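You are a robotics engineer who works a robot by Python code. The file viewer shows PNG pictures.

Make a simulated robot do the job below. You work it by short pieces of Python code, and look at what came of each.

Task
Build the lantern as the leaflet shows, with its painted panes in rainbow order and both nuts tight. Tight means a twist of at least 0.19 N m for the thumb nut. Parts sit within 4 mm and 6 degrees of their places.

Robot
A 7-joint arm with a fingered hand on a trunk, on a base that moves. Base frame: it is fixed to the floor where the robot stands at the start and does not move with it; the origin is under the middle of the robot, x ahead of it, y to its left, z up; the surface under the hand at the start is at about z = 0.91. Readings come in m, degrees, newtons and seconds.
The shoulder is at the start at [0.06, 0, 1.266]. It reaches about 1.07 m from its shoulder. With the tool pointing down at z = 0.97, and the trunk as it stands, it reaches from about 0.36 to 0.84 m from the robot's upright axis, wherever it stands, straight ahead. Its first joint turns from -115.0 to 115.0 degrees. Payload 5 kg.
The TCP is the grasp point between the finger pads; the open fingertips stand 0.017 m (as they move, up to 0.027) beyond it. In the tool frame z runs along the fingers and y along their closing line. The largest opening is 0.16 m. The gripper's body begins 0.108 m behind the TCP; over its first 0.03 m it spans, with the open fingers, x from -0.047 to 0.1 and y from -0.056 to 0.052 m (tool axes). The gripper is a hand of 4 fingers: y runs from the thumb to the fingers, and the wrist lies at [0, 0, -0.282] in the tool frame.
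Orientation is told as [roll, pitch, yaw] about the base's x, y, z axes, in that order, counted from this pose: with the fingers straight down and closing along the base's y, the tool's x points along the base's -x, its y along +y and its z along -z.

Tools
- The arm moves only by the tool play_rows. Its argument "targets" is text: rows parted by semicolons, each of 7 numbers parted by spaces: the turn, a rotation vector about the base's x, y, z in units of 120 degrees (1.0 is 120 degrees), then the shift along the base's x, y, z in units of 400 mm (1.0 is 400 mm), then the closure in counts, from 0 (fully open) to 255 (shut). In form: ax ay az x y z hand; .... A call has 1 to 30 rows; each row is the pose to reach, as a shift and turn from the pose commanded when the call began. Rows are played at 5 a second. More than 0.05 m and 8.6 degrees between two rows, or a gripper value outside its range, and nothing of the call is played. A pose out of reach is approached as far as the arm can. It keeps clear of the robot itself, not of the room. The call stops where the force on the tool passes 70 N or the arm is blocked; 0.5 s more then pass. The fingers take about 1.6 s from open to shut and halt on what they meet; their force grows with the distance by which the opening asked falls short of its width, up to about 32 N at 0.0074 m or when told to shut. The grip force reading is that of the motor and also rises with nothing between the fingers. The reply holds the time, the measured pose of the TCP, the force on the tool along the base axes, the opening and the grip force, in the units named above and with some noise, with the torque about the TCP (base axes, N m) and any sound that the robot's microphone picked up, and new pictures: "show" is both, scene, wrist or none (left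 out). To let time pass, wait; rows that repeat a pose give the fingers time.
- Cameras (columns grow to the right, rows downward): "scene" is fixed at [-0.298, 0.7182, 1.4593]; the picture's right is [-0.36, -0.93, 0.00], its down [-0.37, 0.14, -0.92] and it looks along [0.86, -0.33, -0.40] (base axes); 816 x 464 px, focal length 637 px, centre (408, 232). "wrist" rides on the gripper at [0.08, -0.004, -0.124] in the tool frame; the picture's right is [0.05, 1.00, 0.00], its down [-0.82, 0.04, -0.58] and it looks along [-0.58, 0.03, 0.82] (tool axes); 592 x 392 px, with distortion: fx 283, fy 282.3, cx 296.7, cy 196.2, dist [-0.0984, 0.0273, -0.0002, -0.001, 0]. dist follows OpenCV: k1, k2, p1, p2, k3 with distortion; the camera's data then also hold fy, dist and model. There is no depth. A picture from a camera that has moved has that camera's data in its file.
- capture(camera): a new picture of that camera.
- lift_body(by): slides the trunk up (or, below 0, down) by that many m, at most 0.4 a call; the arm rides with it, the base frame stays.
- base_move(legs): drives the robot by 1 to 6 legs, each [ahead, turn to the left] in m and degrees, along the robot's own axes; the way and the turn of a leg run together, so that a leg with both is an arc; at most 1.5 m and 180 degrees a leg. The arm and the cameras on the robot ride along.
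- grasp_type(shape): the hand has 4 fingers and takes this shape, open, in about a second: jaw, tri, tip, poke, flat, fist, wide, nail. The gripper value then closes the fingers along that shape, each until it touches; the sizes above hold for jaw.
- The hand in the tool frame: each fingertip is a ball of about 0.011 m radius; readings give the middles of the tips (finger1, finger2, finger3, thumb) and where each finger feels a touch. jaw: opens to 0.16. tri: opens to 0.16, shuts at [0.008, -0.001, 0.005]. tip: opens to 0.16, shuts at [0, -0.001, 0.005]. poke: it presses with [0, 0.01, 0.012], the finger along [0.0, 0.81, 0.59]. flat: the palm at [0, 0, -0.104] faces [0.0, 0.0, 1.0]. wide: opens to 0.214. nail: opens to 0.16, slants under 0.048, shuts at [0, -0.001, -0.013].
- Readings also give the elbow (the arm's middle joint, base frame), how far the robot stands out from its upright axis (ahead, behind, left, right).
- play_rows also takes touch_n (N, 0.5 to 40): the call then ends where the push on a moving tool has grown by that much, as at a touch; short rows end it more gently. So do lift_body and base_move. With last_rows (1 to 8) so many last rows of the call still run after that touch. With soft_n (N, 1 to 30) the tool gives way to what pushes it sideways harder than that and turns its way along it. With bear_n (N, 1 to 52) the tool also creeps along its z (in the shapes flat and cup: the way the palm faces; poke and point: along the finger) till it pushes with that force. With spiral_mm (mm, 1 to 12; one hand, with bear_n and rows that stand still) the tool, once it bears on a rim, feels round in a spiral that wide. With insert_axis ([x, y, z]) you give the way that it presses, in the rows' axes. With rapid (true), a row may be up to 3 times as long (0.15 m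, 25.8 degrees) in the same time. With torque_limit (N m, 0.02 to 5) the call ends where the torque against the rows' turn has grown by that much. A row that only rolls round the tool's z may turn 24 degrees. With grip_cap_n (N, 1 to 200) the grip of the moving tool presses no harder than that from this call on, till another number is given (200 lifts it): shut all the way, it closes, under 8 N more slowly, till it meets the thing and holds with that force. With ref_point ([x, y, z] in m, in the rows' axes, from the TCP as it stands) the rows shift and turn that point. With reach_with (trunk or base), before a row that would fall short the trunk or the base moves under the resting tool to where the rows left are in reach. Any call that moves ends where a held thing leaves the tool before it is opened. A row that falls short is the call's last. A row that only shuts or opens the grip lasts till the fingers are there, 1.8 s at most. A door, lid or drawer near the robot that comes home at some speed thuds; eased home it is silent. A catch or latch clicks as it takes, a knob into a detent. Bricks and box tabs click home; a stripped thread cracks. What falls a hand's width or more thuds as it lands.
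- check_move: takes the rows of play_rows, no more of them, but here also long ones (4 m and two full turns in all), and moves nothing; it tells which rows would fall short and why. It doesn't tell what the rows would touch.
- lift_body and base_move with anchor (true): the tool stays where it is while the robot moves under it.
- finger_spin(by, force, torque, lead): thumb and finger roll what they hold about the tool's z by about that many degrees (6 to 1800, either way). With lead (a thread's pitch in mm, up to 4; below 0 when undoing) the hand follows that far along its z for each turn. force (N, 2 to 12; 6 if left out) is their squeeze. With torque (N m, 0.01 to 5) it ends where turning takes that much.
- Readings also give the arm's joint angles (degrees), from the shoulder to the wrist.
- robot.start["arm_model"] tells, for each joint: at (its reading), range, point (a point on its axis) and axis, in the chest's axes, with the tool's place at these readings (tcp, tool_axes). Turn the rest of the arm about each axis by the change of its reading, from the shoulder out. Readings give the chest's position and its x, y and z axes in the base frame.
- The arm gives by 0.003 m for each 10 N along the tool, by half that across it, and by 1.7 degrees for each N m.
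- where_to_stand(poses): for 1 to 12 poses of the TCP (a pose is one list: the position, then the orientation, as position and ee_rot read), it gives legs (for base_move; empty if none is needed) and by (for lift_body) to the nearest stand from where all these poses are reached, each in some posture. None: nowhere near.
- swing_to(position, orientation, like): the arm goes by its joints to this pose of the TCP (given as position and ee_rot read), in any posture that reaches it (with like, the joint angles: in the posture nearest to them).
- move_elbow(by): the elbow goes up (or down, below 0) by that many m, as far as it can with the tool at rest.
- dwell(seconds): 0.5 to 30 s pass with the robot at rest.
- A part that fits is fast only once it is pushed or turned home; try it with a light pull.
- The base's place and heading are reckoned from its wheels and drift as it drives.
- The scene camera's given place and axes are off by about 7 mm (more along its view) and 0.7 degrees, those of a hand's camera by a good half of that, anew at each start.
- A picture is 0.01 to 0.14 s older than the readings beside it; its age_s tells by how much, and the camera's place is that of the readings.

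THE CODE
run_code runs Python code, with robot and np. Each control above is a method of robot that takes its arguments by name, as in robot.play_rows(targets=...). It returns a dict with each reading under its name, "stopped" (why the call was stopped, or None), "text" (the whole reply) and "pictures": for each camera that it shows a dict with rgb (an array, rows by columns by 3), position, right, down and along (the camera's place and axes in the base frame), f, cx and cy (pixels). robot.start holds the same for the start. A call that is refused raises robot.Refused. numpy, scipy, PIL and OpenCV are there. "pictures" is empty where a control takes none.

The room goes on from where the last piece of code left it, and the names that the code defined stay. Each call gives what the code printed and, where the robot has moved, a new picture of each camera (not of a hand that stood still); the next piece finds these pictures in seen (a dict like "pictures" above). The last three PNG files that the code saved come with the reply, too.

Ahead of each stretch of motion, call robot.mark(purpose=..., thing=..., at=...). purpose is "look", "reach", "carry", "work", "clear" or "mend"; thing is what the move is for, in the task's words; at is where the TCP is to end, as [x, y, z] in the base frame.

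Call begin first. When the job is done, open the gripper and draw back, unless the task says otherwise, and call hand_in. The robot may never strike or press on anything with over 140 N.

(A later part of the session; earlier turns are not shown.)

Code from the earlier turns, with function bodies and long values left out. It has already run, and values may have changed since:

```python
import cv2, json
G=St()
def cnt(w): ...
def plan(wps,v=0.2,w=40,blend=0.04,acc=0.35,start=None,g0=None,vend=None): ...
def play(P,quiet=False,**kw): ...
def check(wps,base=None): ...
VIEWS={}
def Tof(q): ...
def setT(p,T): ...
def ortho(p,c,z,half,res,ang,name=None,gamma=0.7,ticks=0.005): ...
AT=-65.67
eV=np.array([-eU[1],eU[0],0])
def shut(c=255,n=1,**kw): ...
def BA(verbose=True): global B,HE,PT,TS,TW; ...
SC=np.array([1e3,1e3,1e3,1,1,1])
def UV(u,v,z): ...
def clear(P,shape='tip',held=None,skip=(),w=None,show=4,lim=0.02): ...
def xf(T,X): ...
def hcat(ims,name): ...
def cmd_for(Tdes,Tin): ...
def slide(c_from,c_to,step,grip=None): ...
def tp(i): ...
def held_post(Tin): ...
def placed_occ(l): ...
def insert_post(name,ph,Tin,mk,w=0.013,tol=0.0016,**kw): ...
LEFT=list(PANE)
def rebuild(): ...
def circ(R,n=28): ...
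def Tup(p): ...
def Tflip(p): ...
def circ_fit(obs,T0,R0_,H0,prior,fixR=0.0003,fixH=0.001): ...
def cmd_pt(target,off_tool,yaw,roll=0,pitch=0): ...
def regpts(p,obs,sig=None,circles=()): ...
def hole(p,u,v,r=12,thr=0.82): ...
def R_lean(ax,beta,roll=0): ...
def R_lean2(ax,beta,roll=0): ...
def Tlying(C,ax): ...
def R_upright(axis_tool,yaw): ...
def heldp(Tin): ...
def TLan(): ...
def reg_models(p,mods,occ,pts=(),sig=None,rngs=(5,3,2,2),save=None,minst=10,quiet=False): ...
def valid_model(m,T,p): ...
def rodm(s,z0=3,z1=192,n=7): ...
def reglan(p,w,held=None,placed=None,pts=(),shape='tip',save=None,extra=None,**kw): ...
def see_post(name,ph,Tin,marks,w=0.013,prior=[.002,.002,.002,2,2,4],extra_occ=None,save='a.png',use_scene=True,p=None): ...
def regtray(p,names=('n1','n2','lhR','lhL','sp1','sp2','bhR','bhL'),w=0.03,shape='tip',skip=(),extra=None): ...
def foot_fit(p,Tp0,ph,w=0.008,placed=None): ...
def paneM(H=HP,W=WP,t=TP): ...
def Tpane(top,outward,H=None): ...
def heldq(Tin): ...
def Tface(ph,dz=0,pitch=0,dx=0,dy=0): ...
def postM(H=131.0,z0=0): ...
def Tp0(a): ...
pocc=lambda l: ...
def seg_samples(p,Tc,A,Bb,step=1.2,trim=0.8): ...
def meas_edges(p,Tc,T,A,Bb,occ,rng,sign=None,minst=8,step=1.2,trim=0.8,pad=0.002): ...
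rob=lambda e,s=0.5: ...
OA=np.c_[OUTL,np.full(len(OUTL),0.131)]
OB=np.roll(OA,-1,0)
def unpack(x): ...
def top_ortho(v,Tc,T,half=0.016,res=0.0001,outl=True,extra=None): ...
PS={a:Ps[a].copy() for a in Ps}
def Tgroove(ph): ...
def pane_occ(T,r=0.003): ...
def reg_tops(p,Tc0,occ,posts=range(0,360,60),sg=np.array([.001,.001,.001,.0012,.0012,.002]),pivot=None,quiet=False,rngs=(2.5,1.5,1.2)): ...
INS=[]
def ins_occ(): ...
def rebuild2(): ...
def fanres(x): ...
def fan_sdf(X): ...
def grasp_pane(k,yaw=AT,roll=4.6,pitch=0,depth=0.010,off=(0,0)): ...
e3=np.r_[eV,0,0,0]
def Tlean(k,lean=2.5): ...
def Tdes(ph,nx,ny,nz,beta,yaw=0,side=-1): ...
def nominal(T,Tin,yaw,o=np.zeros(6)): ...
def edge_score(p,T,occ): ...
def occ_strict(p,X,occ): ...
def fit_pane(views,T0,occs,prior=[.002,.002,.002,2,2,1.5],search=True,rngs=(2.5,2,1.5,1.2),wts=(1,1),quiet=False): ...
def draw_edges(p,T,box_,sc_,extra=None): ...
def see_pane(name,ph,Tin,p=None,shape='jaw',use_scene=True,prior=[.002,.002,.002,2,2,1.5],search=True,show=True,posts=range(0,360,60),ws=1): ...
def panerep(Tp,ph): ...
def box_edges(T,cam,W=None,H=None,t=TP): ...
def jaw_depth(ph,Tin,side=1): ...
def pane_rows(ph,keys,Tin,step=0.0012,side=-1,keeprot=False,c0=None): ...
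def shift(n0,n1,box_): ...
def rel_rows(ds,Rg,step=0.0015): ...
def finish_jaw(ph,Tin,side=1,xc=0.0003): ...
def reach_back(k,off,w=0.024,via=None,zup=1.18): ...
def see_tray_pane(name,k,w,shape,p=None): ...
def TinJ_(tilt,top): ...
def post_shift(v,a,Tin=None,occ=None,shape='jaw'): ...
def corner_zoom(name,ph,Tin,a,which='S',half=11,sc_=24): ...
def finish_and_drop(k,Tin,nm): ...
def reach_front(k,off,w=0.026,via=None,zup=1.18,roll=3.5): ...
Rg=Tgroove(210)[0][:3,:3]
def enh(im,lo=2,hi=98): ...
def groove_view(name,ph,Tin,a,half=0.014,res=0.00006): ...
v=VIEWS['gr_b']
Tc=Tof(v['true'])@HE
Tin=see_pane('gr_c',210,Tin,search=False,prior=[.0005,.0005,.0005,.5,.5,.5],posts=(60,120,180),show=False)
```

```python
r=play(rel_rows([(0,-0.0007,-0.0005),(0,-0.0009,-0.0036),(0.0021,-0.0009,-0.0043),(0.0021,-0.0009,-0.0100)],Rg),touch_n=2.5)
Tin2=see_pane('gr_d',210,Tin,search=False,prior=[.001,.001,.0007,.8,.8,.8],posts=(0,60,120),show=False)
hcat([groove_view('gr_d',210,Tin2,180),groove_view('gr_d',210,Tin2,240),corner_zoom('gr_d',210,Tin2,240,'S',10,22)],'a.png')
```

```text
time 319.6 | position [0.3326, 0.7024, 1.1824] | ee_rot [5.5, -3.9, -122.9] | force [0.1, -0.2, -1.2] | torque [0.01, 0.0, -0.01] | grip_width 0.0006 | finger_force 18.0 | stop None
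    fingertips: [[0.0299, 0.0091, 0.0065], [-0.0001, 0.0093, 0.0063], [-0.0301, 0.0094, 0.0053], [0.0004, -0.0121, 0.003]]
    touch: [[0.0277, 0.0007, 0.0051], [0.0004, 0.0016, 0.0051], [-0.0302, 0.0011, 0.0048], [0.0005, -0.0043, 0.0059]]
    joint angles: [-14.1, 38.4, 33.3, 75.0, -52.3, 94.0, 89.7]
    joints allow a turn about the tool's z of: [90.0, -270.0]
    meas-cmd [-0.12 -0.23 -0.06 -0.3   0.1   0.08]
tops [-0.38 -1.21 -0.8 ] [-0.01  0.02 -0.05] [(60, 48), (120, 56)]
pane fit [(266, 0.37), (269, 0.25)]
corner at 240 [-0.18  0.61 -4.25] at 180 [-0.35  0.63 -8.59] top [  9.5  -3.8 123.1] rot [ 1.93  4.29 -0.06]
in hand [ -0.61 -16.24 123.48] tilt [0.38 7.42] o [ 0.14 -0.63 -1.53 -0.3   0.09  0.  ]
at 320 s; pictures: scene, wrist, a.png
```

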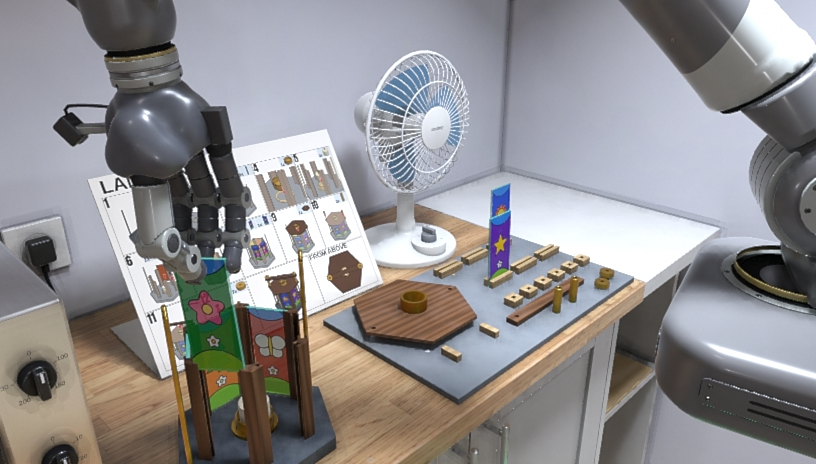

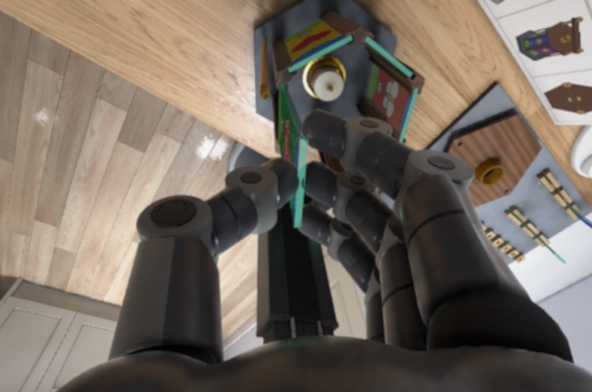

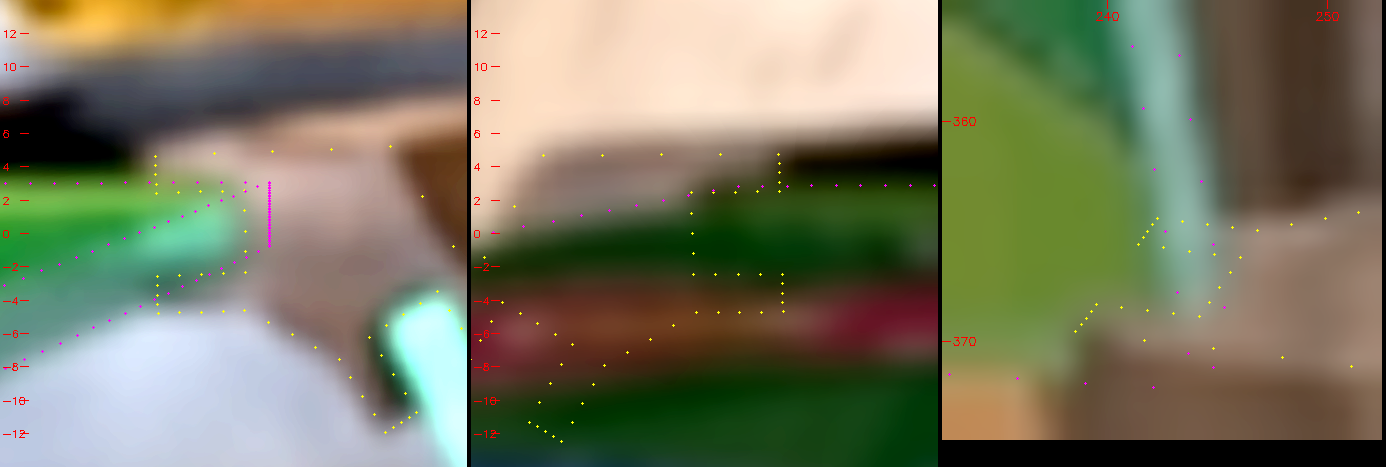

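```python
Tin=Tin2
ok=finish_and_drop('green',Tin,'gr_r');print(ok)
if ok:
    INS.append('green');rebuild2()
    g,P=reach_back('blue',np.array([0.0008,-0.001,-0.0008]),via=[list(UV(0.25,0.62,1.195))+[5,0,-95,cnt(0.024)]],zup=1.185)
```

```text
20 [   0.3248    0.697     1.0816    7.7321    0.2925 -122.9758]
time 324.6 | position [0.3254, 0.6968, 1.0817] | ee_rot [7.6, 0.2, -123.0] | force [1.0, -0.2, -0.8] | torque [0.02, 0.02, 0.01] | grip_width 0.0006 | finger_force 17.8 | stop None
    fingertips: [[0.0299, 0.0091, 0.0065], [-0.0001, 0.0093, 0.0063], [-0.0301, 0.0094, 0.0053], [0.0004, -0.0121, 0.003]]
    touch: [[0.0289, 0.0006, 0.0047], [0.0002, 0.0004, 0.0046], [-0.0301, 0.0005, 0.0052], [0.0002, -0.0032, 0.005]]
    joint angles: [-14.4, 41.1, 32.7, 87.0, -52.6, 74.6, 105.5]
    joints allow a turn about the tool's z of: [70.0, -280.0]
    meas-cmd [ 0.61 -0.19  0.1  -0.13 -0.09 -0.02]
0.0136 [-0.7, -0.4, -0.4]
True
clear(25 rows): ['f1-fan 7.2@22', 'thumb-blue 9.8@23', 'f2-fan 10.9@22', 'f3-p240 11.0@0', 'f2-blue 11.2@23', 'f1-blue 11.2@23', 'f3-blue 11.2@23', 'f1-p180 11.6@0', 'thumb-in_green 13.6@0', 'f1-in_yellow 14.1@0']
every row is in reach
fingertips at the last pose, as now bent (base frame): [[0.76, 0.155, 1.045], [0.772, 0.128, 1.045], [0.785, 0.101, 1.045], [0.739, 0.113, 1.044]]
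25
at 326 s; pictures: scene, wrist, s.png
```

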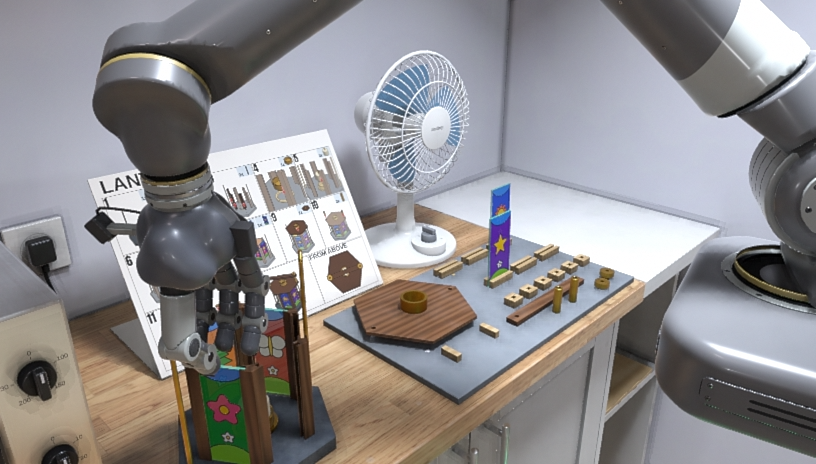

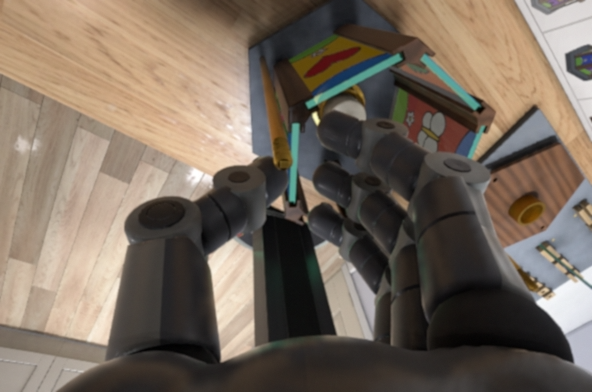

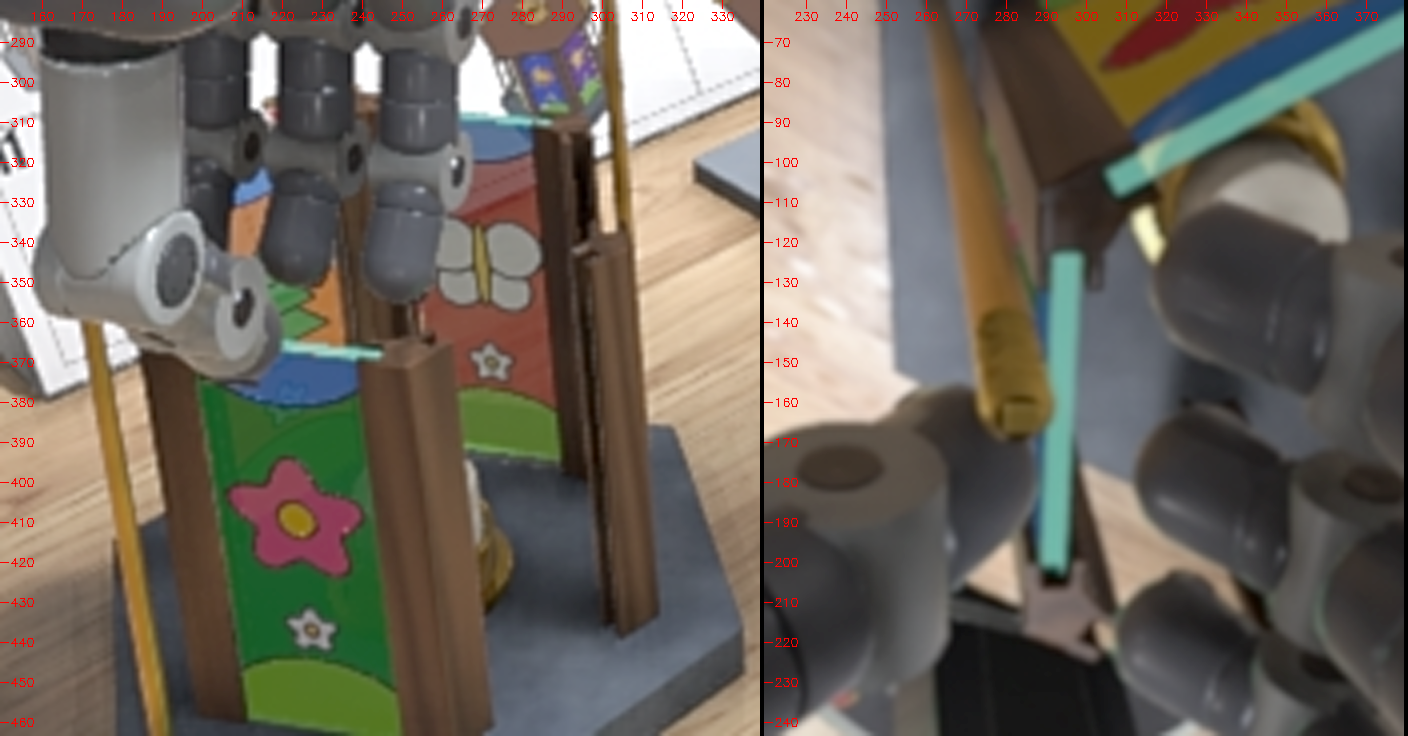

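```python
P[-6:,:3]-=0.001*eV
robot.mark(purpose='reach',thing='blue pane',at=g[:3].round(4).tolist())
r=play(P)
Tp,Ti=see_tray_pane('bl_at','blue',0.024,'jaw')
```

```text
time 331.2 | position [0.7542, 0.1199, 1.0484] | ee_rot [4.5, 0.3, -65.6] | force [0.3, 0.0, -0.1] | torque [0.02, -0.02, 0.0] | grip_width 0.022 | finger_force 0.2 | stop None
    fingertips: [[0.0297, 0.0216, 0.0074], [0.0006, 0.0211, 0.0057], [-0.0299, 0.0229, 0.0056], [-0.0002, -0.0242, 0.0033]]
    joint angles: [56.9, 43.4, 27.4, 86.2, -37.1, 60.3, -28.2]
    joints allow a turn about the tool's z of: [300.0, -150.0]
    meas-cmd [-0.66 -0.42 -1.18 -0.1   0.3   0.07]
reg [-0.86 -0.3   1.18] [-0.03 -0.    0.08] {'n1': (-0.0, -0.1), 'n2': (-0.0, -0.1), 'bhR': (0.0, 0.4)}
o [-0.49 -1.28 -2.39 -0.07  0.3  -0.01]
pane fit [(256, 0.19)]
top in tool [-0.4  1.3 -5.5] tilt [0.09 6.6 ] yaw 0.13 moved [-0.5 -0.4  0.6] lean 2.08
map top in tool [-0.3  1.9 -4.9]
at 331 s; pictures: scene, wrist, a.png
```

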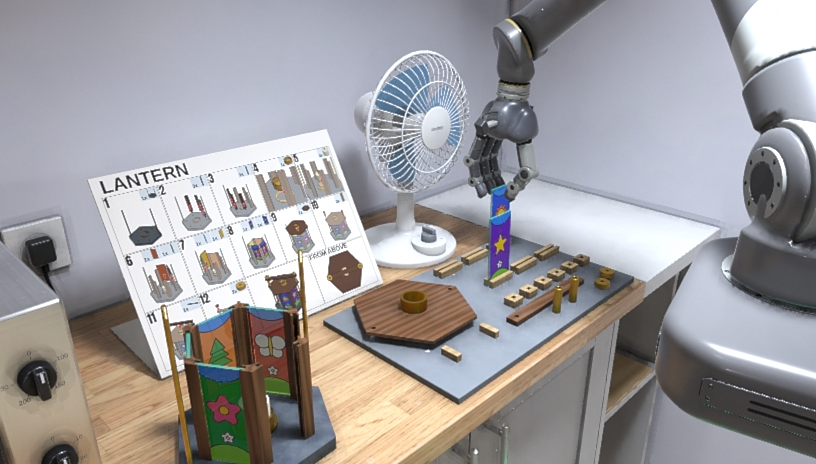

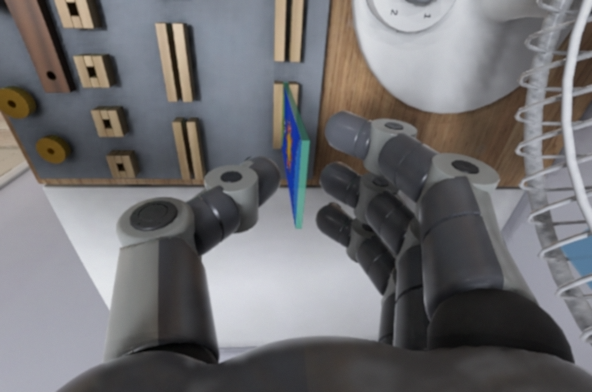

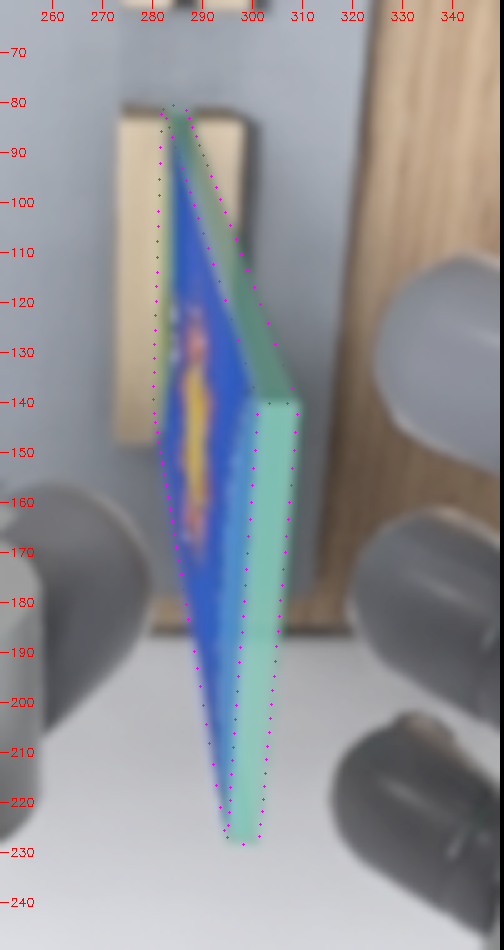

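```python
r=shut(255,grip_cap_n=18)
Tin=TinJ_(6.8,[-0.0003,0.0006,-0.0068]);LEFT.remove('blue');rebuild2()
ce=nominal(Tdes(270,0.0013,0,0.0055,-4,side=1),Tin,-62,np.array([0.0005,0,-0.001,0,0,0]));print(ce.round(4))
a=G.cmd.copy()
wps=[list(a+[0,0,0.028,0,0,0]),list(a-0.06*e3+[0,0,0.075,0,0,0]),list(UV(-0.15,0.585,1.18))+[5,0,AT],list(UV(0.33,0.545,1.228))+[6,-4,-63],list(ce+[0,0,0.032,0,0,0]),list(ce)]
P=plan(wps,v=0.21,w=41,blend=[0.012,0.04,0.06,0.06,0.018],acc=0.3)
clear(P,'jaw',held=heldq(Tin),w=0.003,show=12,lim=0.04);check(wps);print(len(P))
cf=nominal(Tdes(270,0,0,-0.107,0,side=1),Tin,-62)
```

```text
time 332.9 | position [0.7544, 0.1198, 1.048] | ee_rot [4.5, 0.4, -65.6] | force [-0.1, 0.5, 0.3] | torque [-0.01, -0.03, 0.0] | grip_width 0.0004 | finger_force 17.9 | stop None
    mean force: [-0.19, 0.09, 0.17]
    fingertips: [[0.0304, 0.0098, 0.0068], [-0.0001, 0.0099, 0.006], [-0.0297, 0.0095, 0.0064], [-0.0005, -0.0133, 0.0036]]
    touch: [[0.0284, 0.001, 0.0046], [0.0, 0.0011, 0.0054], [-0.0297, 0.0011, 0.0055], [-0.0003, -0.0033, 0.0047]]
    joint angles: [56.9, 43.3, 27.4, 86.3, -37.1, 60.2, -28.2]
    joints allow a turn about the tool's z of: [300.0, -150.0]
    meas-cmd [-0.46 -0.52 -1.58 -0.1   0.4   0.07]
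[  0.3182   0.6417   1.1946   6.8     -4.     -61.8909]
clear(24 rows): ['held-p240 5.7@23', 'held-p300 9.0@23', 'held-counter 10.7@0', 'f1-fan 12.1@0', 'held-in_green 14.2@23', 'f2-fan 15.6@1', 'f3-fan 28.9@1', 'body-fan 34.4@0', 'held-violet 38.6@5']
every row is in reach
fingertips at the last pose, as now bent (base frame): [[0.313, 0.673, 1.188], [0.328, 0.646, 1.19], [0.342, 0.62, 1.192], [0.308, 0.636, 1.189]]
24
at 333 s; pictures: scene, wrist
```

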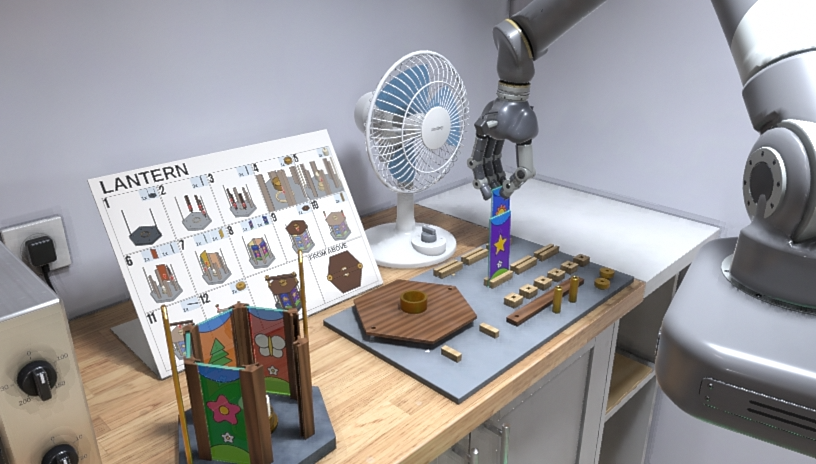

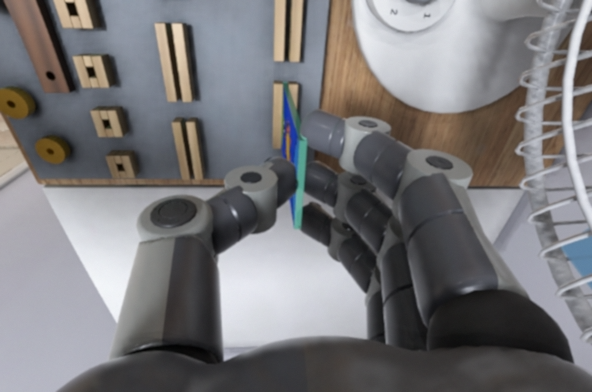

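```python
robot.mark(purpose='carry',thing='blue pane',at=cf[:3].round(4).tolist())
r=play(P)
Tin=see_pane('bl_a',270,Tin)
hcat([groove_view('bl_a',270,Tin,240),groove_view('bl_a',270,Tin,300),corner_zoom('bl_a',270,Tin,300,'S',10,22)],'b.png')
```

```text
time 338.3 | position [0.3193, 0.6425, 1.1954] | ee_rot [6.5, -4.0, -61.9] | force [-0.1, 0.0, -1.8] | torque [-0.01, 0.03, -0.01] | grip_width 0.0003 | finger_force 18.3 | stop None
    fingertips: [[0.031, 0.0081, 0.0063], [-0.0001, 0.0099, 0.006], [-0.0297, 0.0095, 0.0064], [0.0002, -0.0122, 0.0043]]
    touch: [[0.028, 0.0004, 0.0054], [0.0001, 0.0005, 0.0046], [-0.0307, 0.0014, 0.005], [0.0006, -0.0034, 0.0051]]
    joint angles: [6.6, 30.4, 56.9, 96.0, -58.8, 82.4, 44.2]
    joints allow a turn about the tool's z of: [140.0, -220.0]
    meas-cmd [ 1.05  0.82  0.81 -0.3  -0.   -0.01]
tops [ 0.72  0.05 -2.13] [-0.    0.01 -0.05] [(120, 46), (180, 54), (240, 50), (300, 15)]
pane fit [(273, 0.27), (256, 0.29)]
corner at 300 [-1.83 -2.42  9.7 ] at 240 [-2.01 -1.85  5.16] top [  8.2  -2.5 137. ] rot [0.17 4.48 0.55]
in hand [ -1.41 -14.27 121.87] tilt [0.5  6.62] o [ 2.38  1.41 -1.64 -0.3   0.01 -0.06]
at 338 s; pictures: scene, wrist, a.png, b.png
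```

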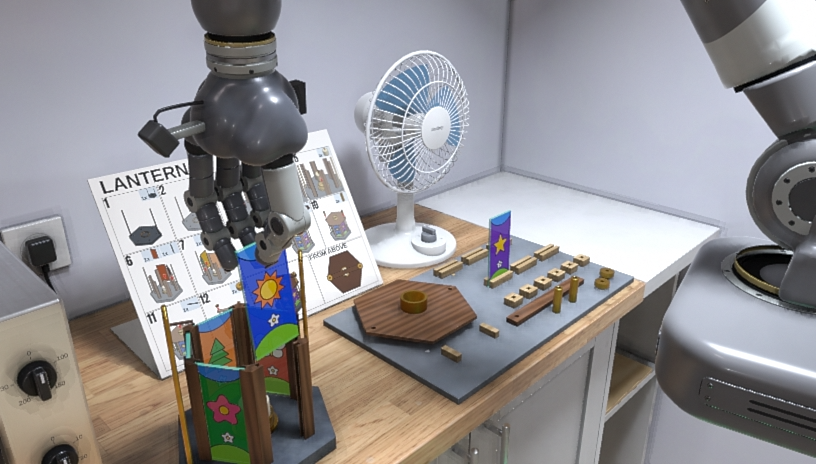

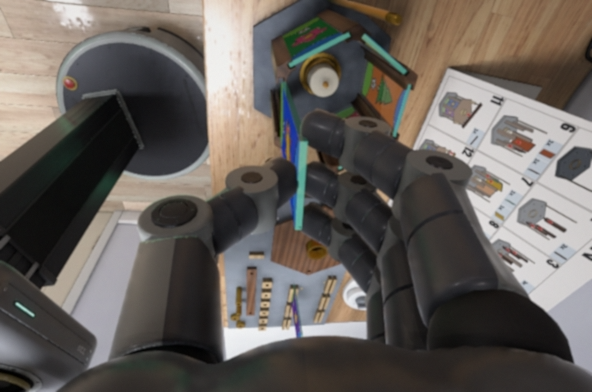

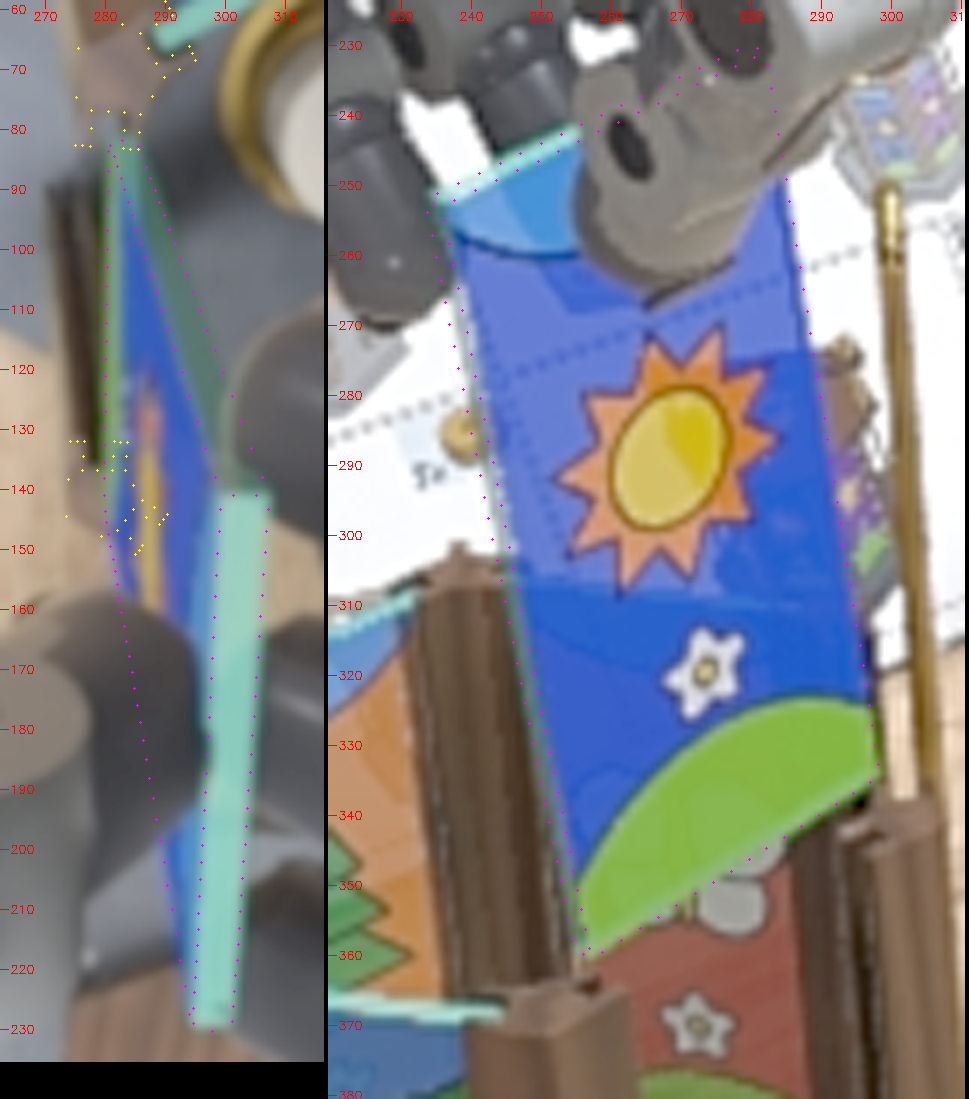

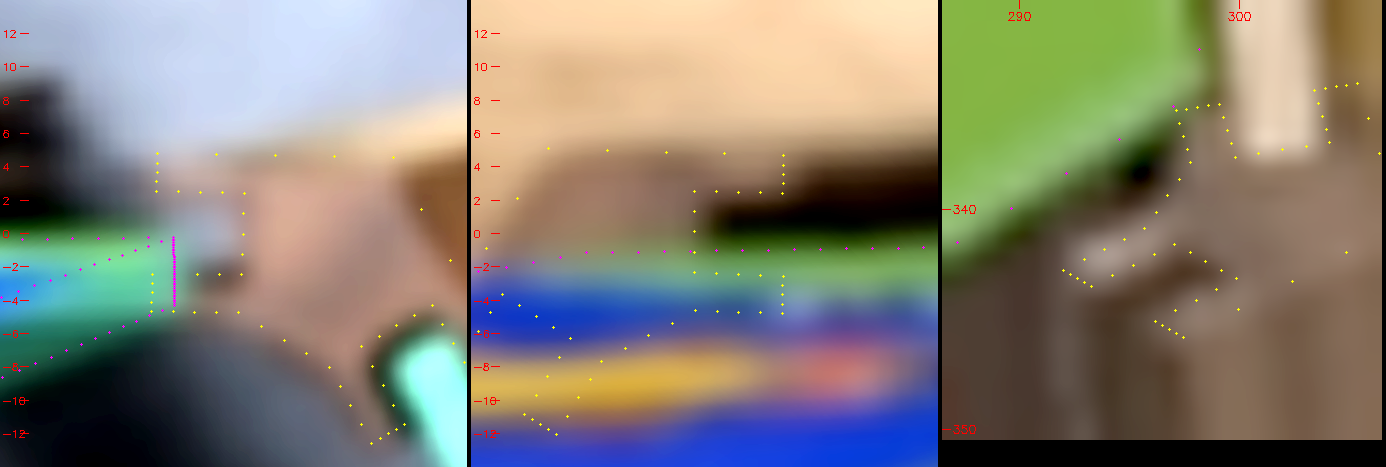

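```python
c=cmd_for(Tdes(270,0.0016,-0.0006,0.0023,-4.48,yaw=-0.15,side=1),Tin);print(((c-G.cmd)*SC).round(2))
r=play(slide(G.cmd,c,0.0013,255),quiet=True)
Tin=see_pane('bl_b',270,Tin,search=False,prior=[.0005,.0005,.0005,.5,.5,.5],posts=(120,180,240),show=False)
hcat([groove_view('bl_b',270,Tin,240),groove_view('bl_b',270,Tin,300),corner_zoom('bl_b',270,Tin,300,'S',10,22)],'b.png')
```

```text
[-1.85 -0.54 -2.86  0.19  0.01 -0.71]
tops [ 0.06 -0.01 -0.71] [ 0.    0.02 -0.06] [(120, 47), (180, 56), (240, 52)]
pane fit [(270, 0.24), (260, 0.25)]
corner at 300 [-1.73  0.36  7.04] at 240 [-1.88  0.52  2.92] top [7.400e+00 1.000e-01 1.346e+02] rot [0.16 4.07 0.15]
in hand [ -0.75 -14.21 122.31] tilt [0.23 6.6 ] o [ 2.32 -0.01 -0.73 -0.49  0.15  0.15]
at 339 s; pictures: scene, wrist, b.png
```

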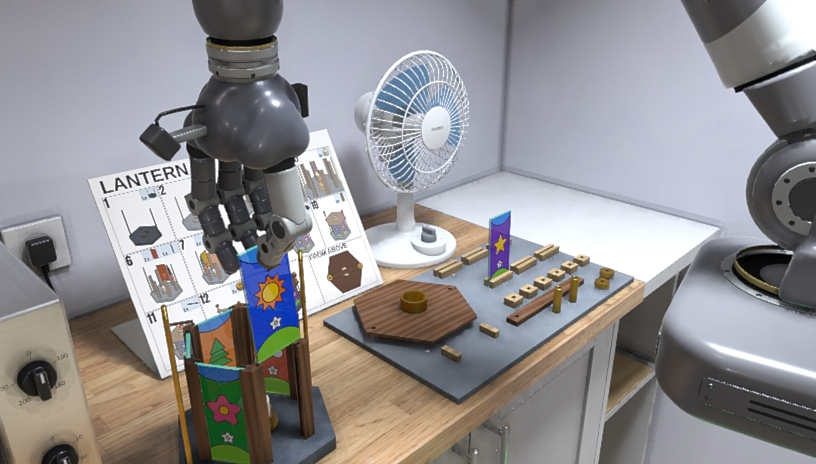

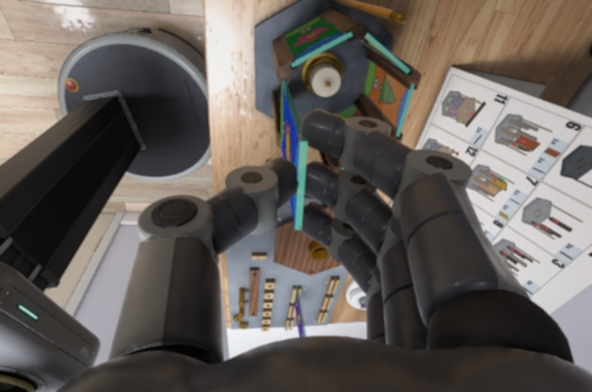

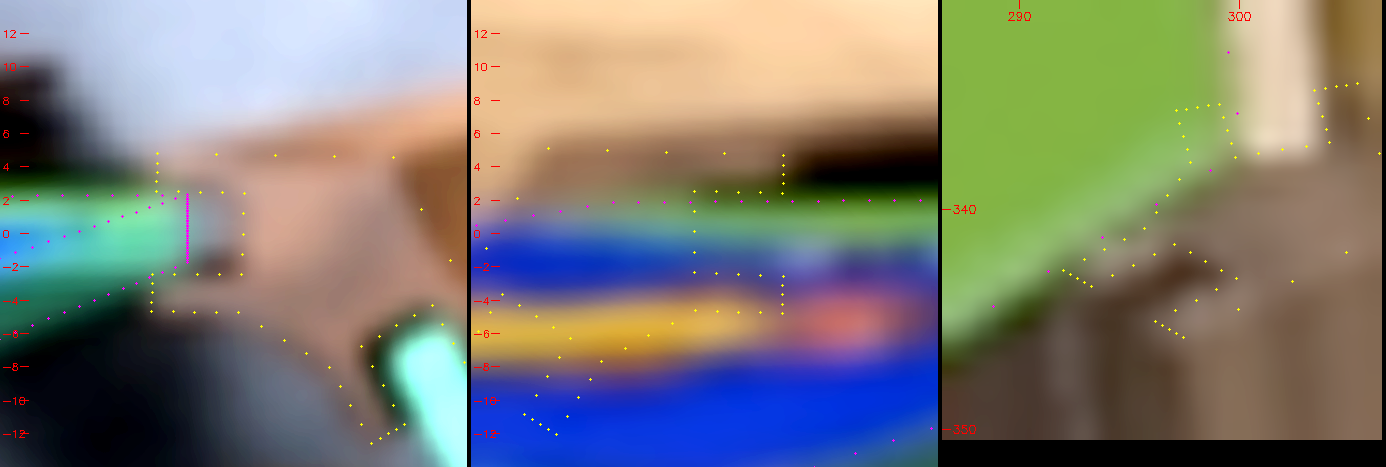

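```python
Rg=Tgroove(270)[0][:3,:3]
r=play(rel_rows([(0.0004,-0.0004,-0.0017)],Rg,step=0.0012),quiet=True)
Tin=see_pane('bl_c',270,Tin,search=False,prior=[.0005,.0005,.0005,.5,.5,.5],posts=(120,180,240),show=False)
hcat([groove_view('bl_c',270,Tin,240),groove_view('bl_c',270,Tin,300),corner_zoom('bl_c',270,Tin,300,'S',10,22)],'b.png')
```

```text
tops [ 0.11 -0.12 -0.82] [-0.    0.02 -0.05] [(120, 45), (180, 54), (240, 46)]
pane fit [(271, 0.22), (260, 0.28)]
corner at 300 [-0.87  0.67  4.86] at 240 [-1.01  0.85  0.84] top [  8.1   0.3 132.5] rot [0.21 3.98 0.17]
in hand [ -0.52 -14.29 122.35] tilt [0.13 6.64] o [ 1.66 -0.08 -1.09 -0.5   0.14  0.16]
at 340 s; pictures: scene, wrist, b.png
```

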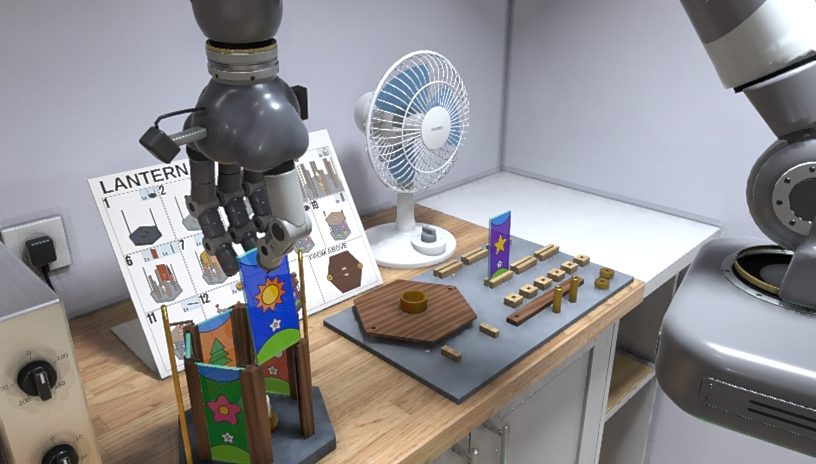

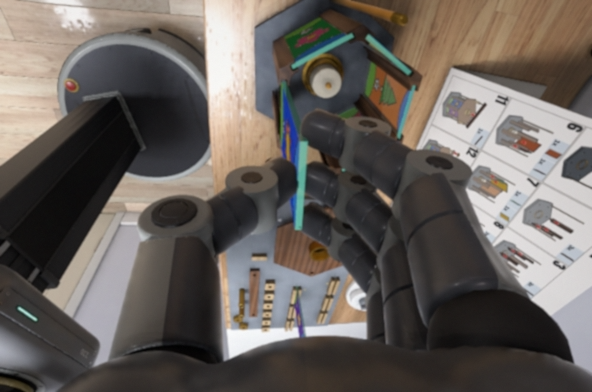

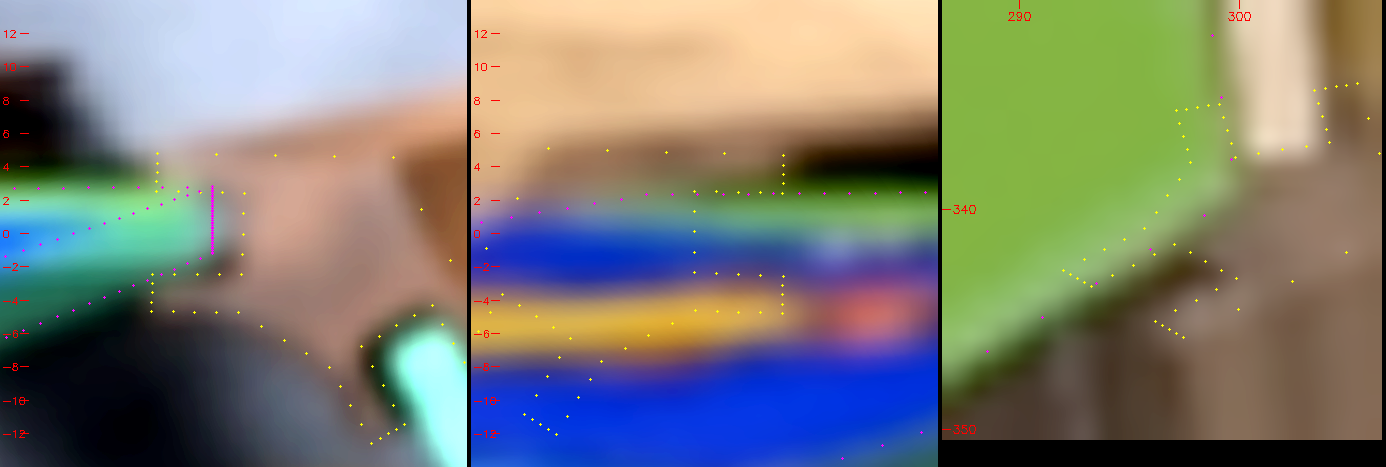

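```python
r=play(rel_rows([(0.0,-0.0008,0.0)],Rg,step=0.0012),quiet=True)
Tin=see_pane('bl_d',270,Tin,search=False,prior=[.0005,.0005,.0005,.5,.5,.5],posts=(120,180,240),show=False)
hcat([groove_view('bl_d',270,Tin,240),groove_view('bl_d',270,Tin,300),corner_zoom('bl_d',270,Tin,300,'S',10,22)],'b.png')
```

```text
tops [ 0.45  0.08 -1.6 ] [ 0.    0.02 -0.07] [(120, 47), (180, 57), (240, 47)]
pane fit [(271, 0.25), (259, 0.25)]
corner at 300 [-1.61 -0.61  4.87] at 240 [-1.77 -0.52  0.67] top [  7.7  -0.9 132.4] rot [0.16 4.15 0.08]
in hand [ -1.08 -14.2  122.38] tilt [0.32 6.6 ] o [ 2.11 -0.07 -1.2  -0.49  0.16  0.14]
at 341 s; pictures: scene, wrist, b.png
```

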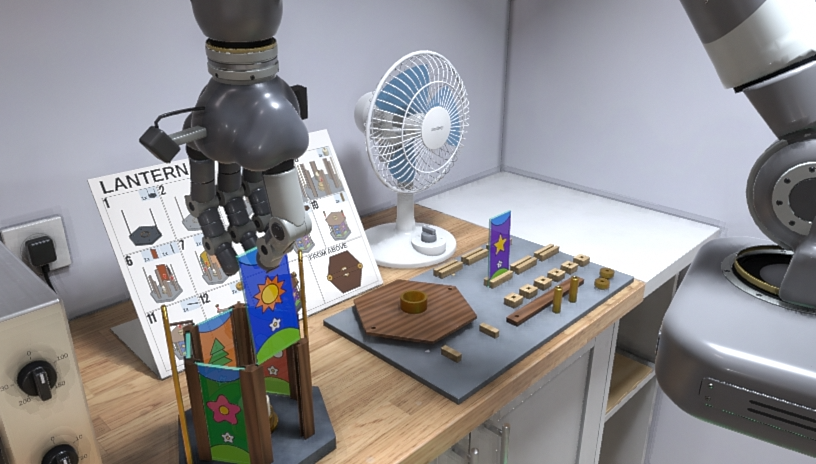

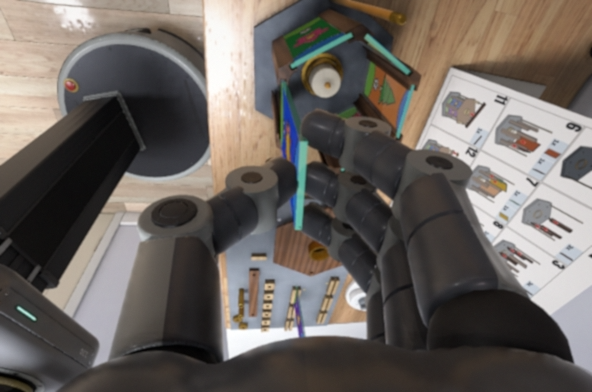

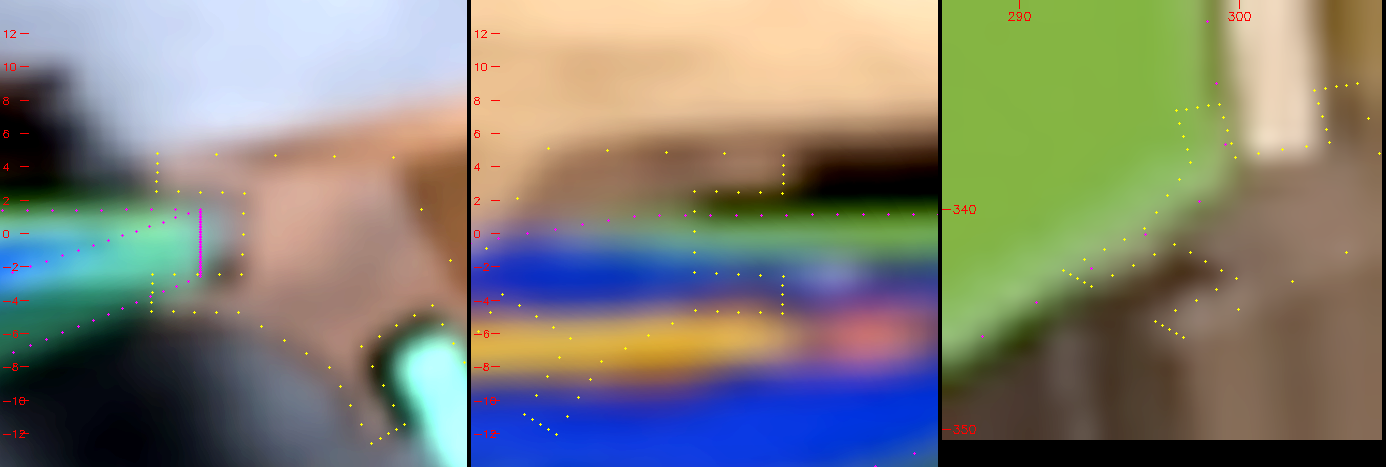

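```python
r=play(rel_rows([(0,0,-0.0026),(0.0026,0,-0.0033),(0.0026,0,-0.0090)],Rg),touch_n=2.5)
Tin2=see_pane('bl_e',270,Tin,search=False,prior=[.001,.001,.0007,.8,.8,.8],posts=(60,120,180),show=False)
hcat([groove_view('bl_e',270,Tin2,240),groove_view('bl_e',270,Tin2,300),corner_zoom('bl_e',270,Tin2,300,'S',10,22)],'b.png')
```

```text
time 342.6 | position [0.3161, 0.6451, 1.1804] | ee_rot [6.7, -3.8, -62.8] | force [0.1, 0.4, -1.0] | torque [0.0, 0.01, 0.01] | grip_width 0.0003 | finger_force 18.4 | stop None
    fingertips: [[0.031, 0.0081, 0.0063], [-0.0001, 0.0099, 0.006], [-0.0297, 0.0095, 0.0064], [0.0002, -0.0122, 0.0043]]
    touch: [[0.0279, 0.001, 0.0048], [-0.0008, 0.0011, 0.0055], [-0.029, 0.0024, 0.0046], [-0.0002, -0.0033, 0.0049]]
    joint angles: [6.4, 31.8, 57.2, 97.0, -60.0, 80.9, 47.4]
    joints allow a turn about the tool's z of: [130.0, -220.0]
    meas-cmd [ 0.06  0.75 -0.62 -0.29  0.19 -0.2 ]
tops [ 0.3  -0.34 -0.74] [-0.01  0.01 -0.01] [(120, 47), (180, 52)]
pane fit [(268, 0.24), (253, 0.23)]
corner at 300 [ 2.45 -0.15 -4.51] at 240 [ 2.3  -0.53 -8.61] top [ 11.6  -0.7 123.1] rot [ 0.14  4.06 -0.38]
in hand [ -0.91 -14.57 122.26] tilt [0.26 6.77] o [ 1.35  0.89 -1.58 -0.29  0.19 -0.2 ]
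at 343 s; pictures: scene, wrist, b.png
```

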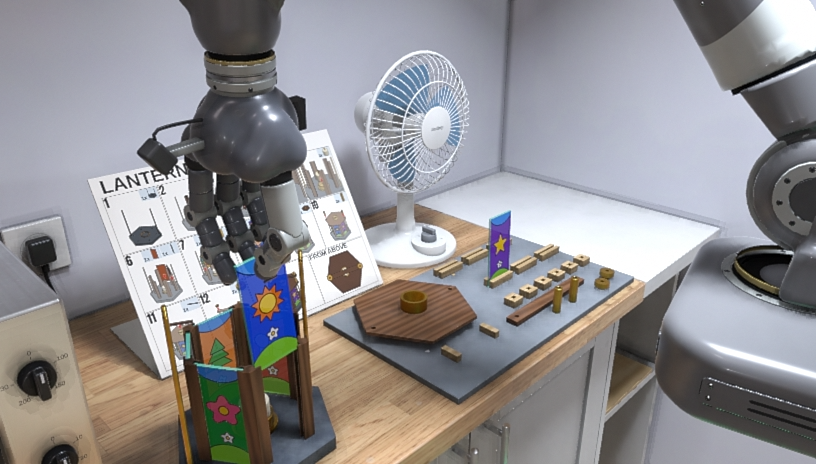

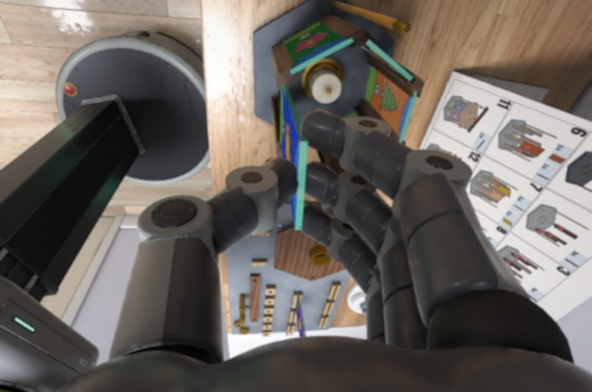

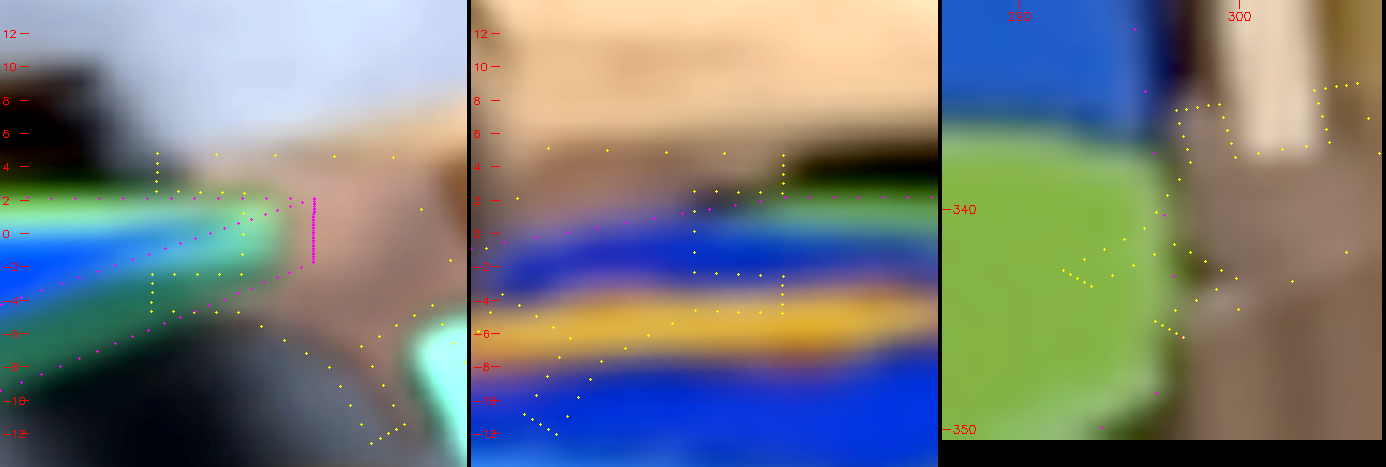

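```python
Tin=Tin2
ok=finish_and_drop('blue',Tin,'bl_r');print(ok)
if ok:
    INS.append('blue');rebuild2()
    g,P=reach_front('violet',np.array([0.0005,-0.0005,-0.0008]),via=[list(UV(0.25,0.57,1.17))+[5,0,-64,cnt(0.026)]],zup=1.16)
```

```text
20 [  0.3207   0.6343   1.0817   7.0733   0.0647 -62.2167]
time 347.5 | position [0.3205, 0.6345, 1.0805] | ee_rot [7.0, 0.2, -62.2] | force [-0.2, 0.0, 0.2] | torque [0.0, -0.01, 0.0] | grip_width 0.0001 | finger_force 17.6 | stop None
    fingertips: [[0.0297, 0.0093, 0.0066], [-0.0001, 0.0099, 0.006], [-0.0298, 0.0089, 0.0059], [0.0002, -0.0122, 0.0043]]
    touch: [[0.0275, 0.0011, 0.006], [0.0002, 0.0003, 0.0047], [-0.0297, 0.0012, 0.0043], [-0.0004, -0.0027, 0.0052]]
    joint angles: [8.5, 36.9, 54.6, 107.1, -61.6, 62.3, 59.3]
    joints allow a turn about the tool's z of: [240.0, -230.0]
    meas-cmd [-0.18  0.24 -1.16 -0.07  0.14  0.02]
0.0136 [0.3, 0.8, 0.2]
True
clear(19 rows): ['thumb-violet 10.8@17', 'f3-p300 11.0@0', 'f1-p240 11.0@0', 'f2-violet 12.2@17', 'f1-violet 12.2@17', 'f3-violet 12.2@17', 'f1-in_green 13.6@0', 'thumb-in_blue 15.1@0', 'f1-in_blue 15.7@0', 'f2-in_blue 15.7@0']
every row is in reach
fingertips at the last pose, as now bent (base frame): [[0.629, 0.228, 1.044], [0.641, 0.201, 1.044], [0.653, 0.174, 1.044], [0.608, 0.186, 1.044]]
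19
at 349 s; pictures: scene, wrist, s.png
```

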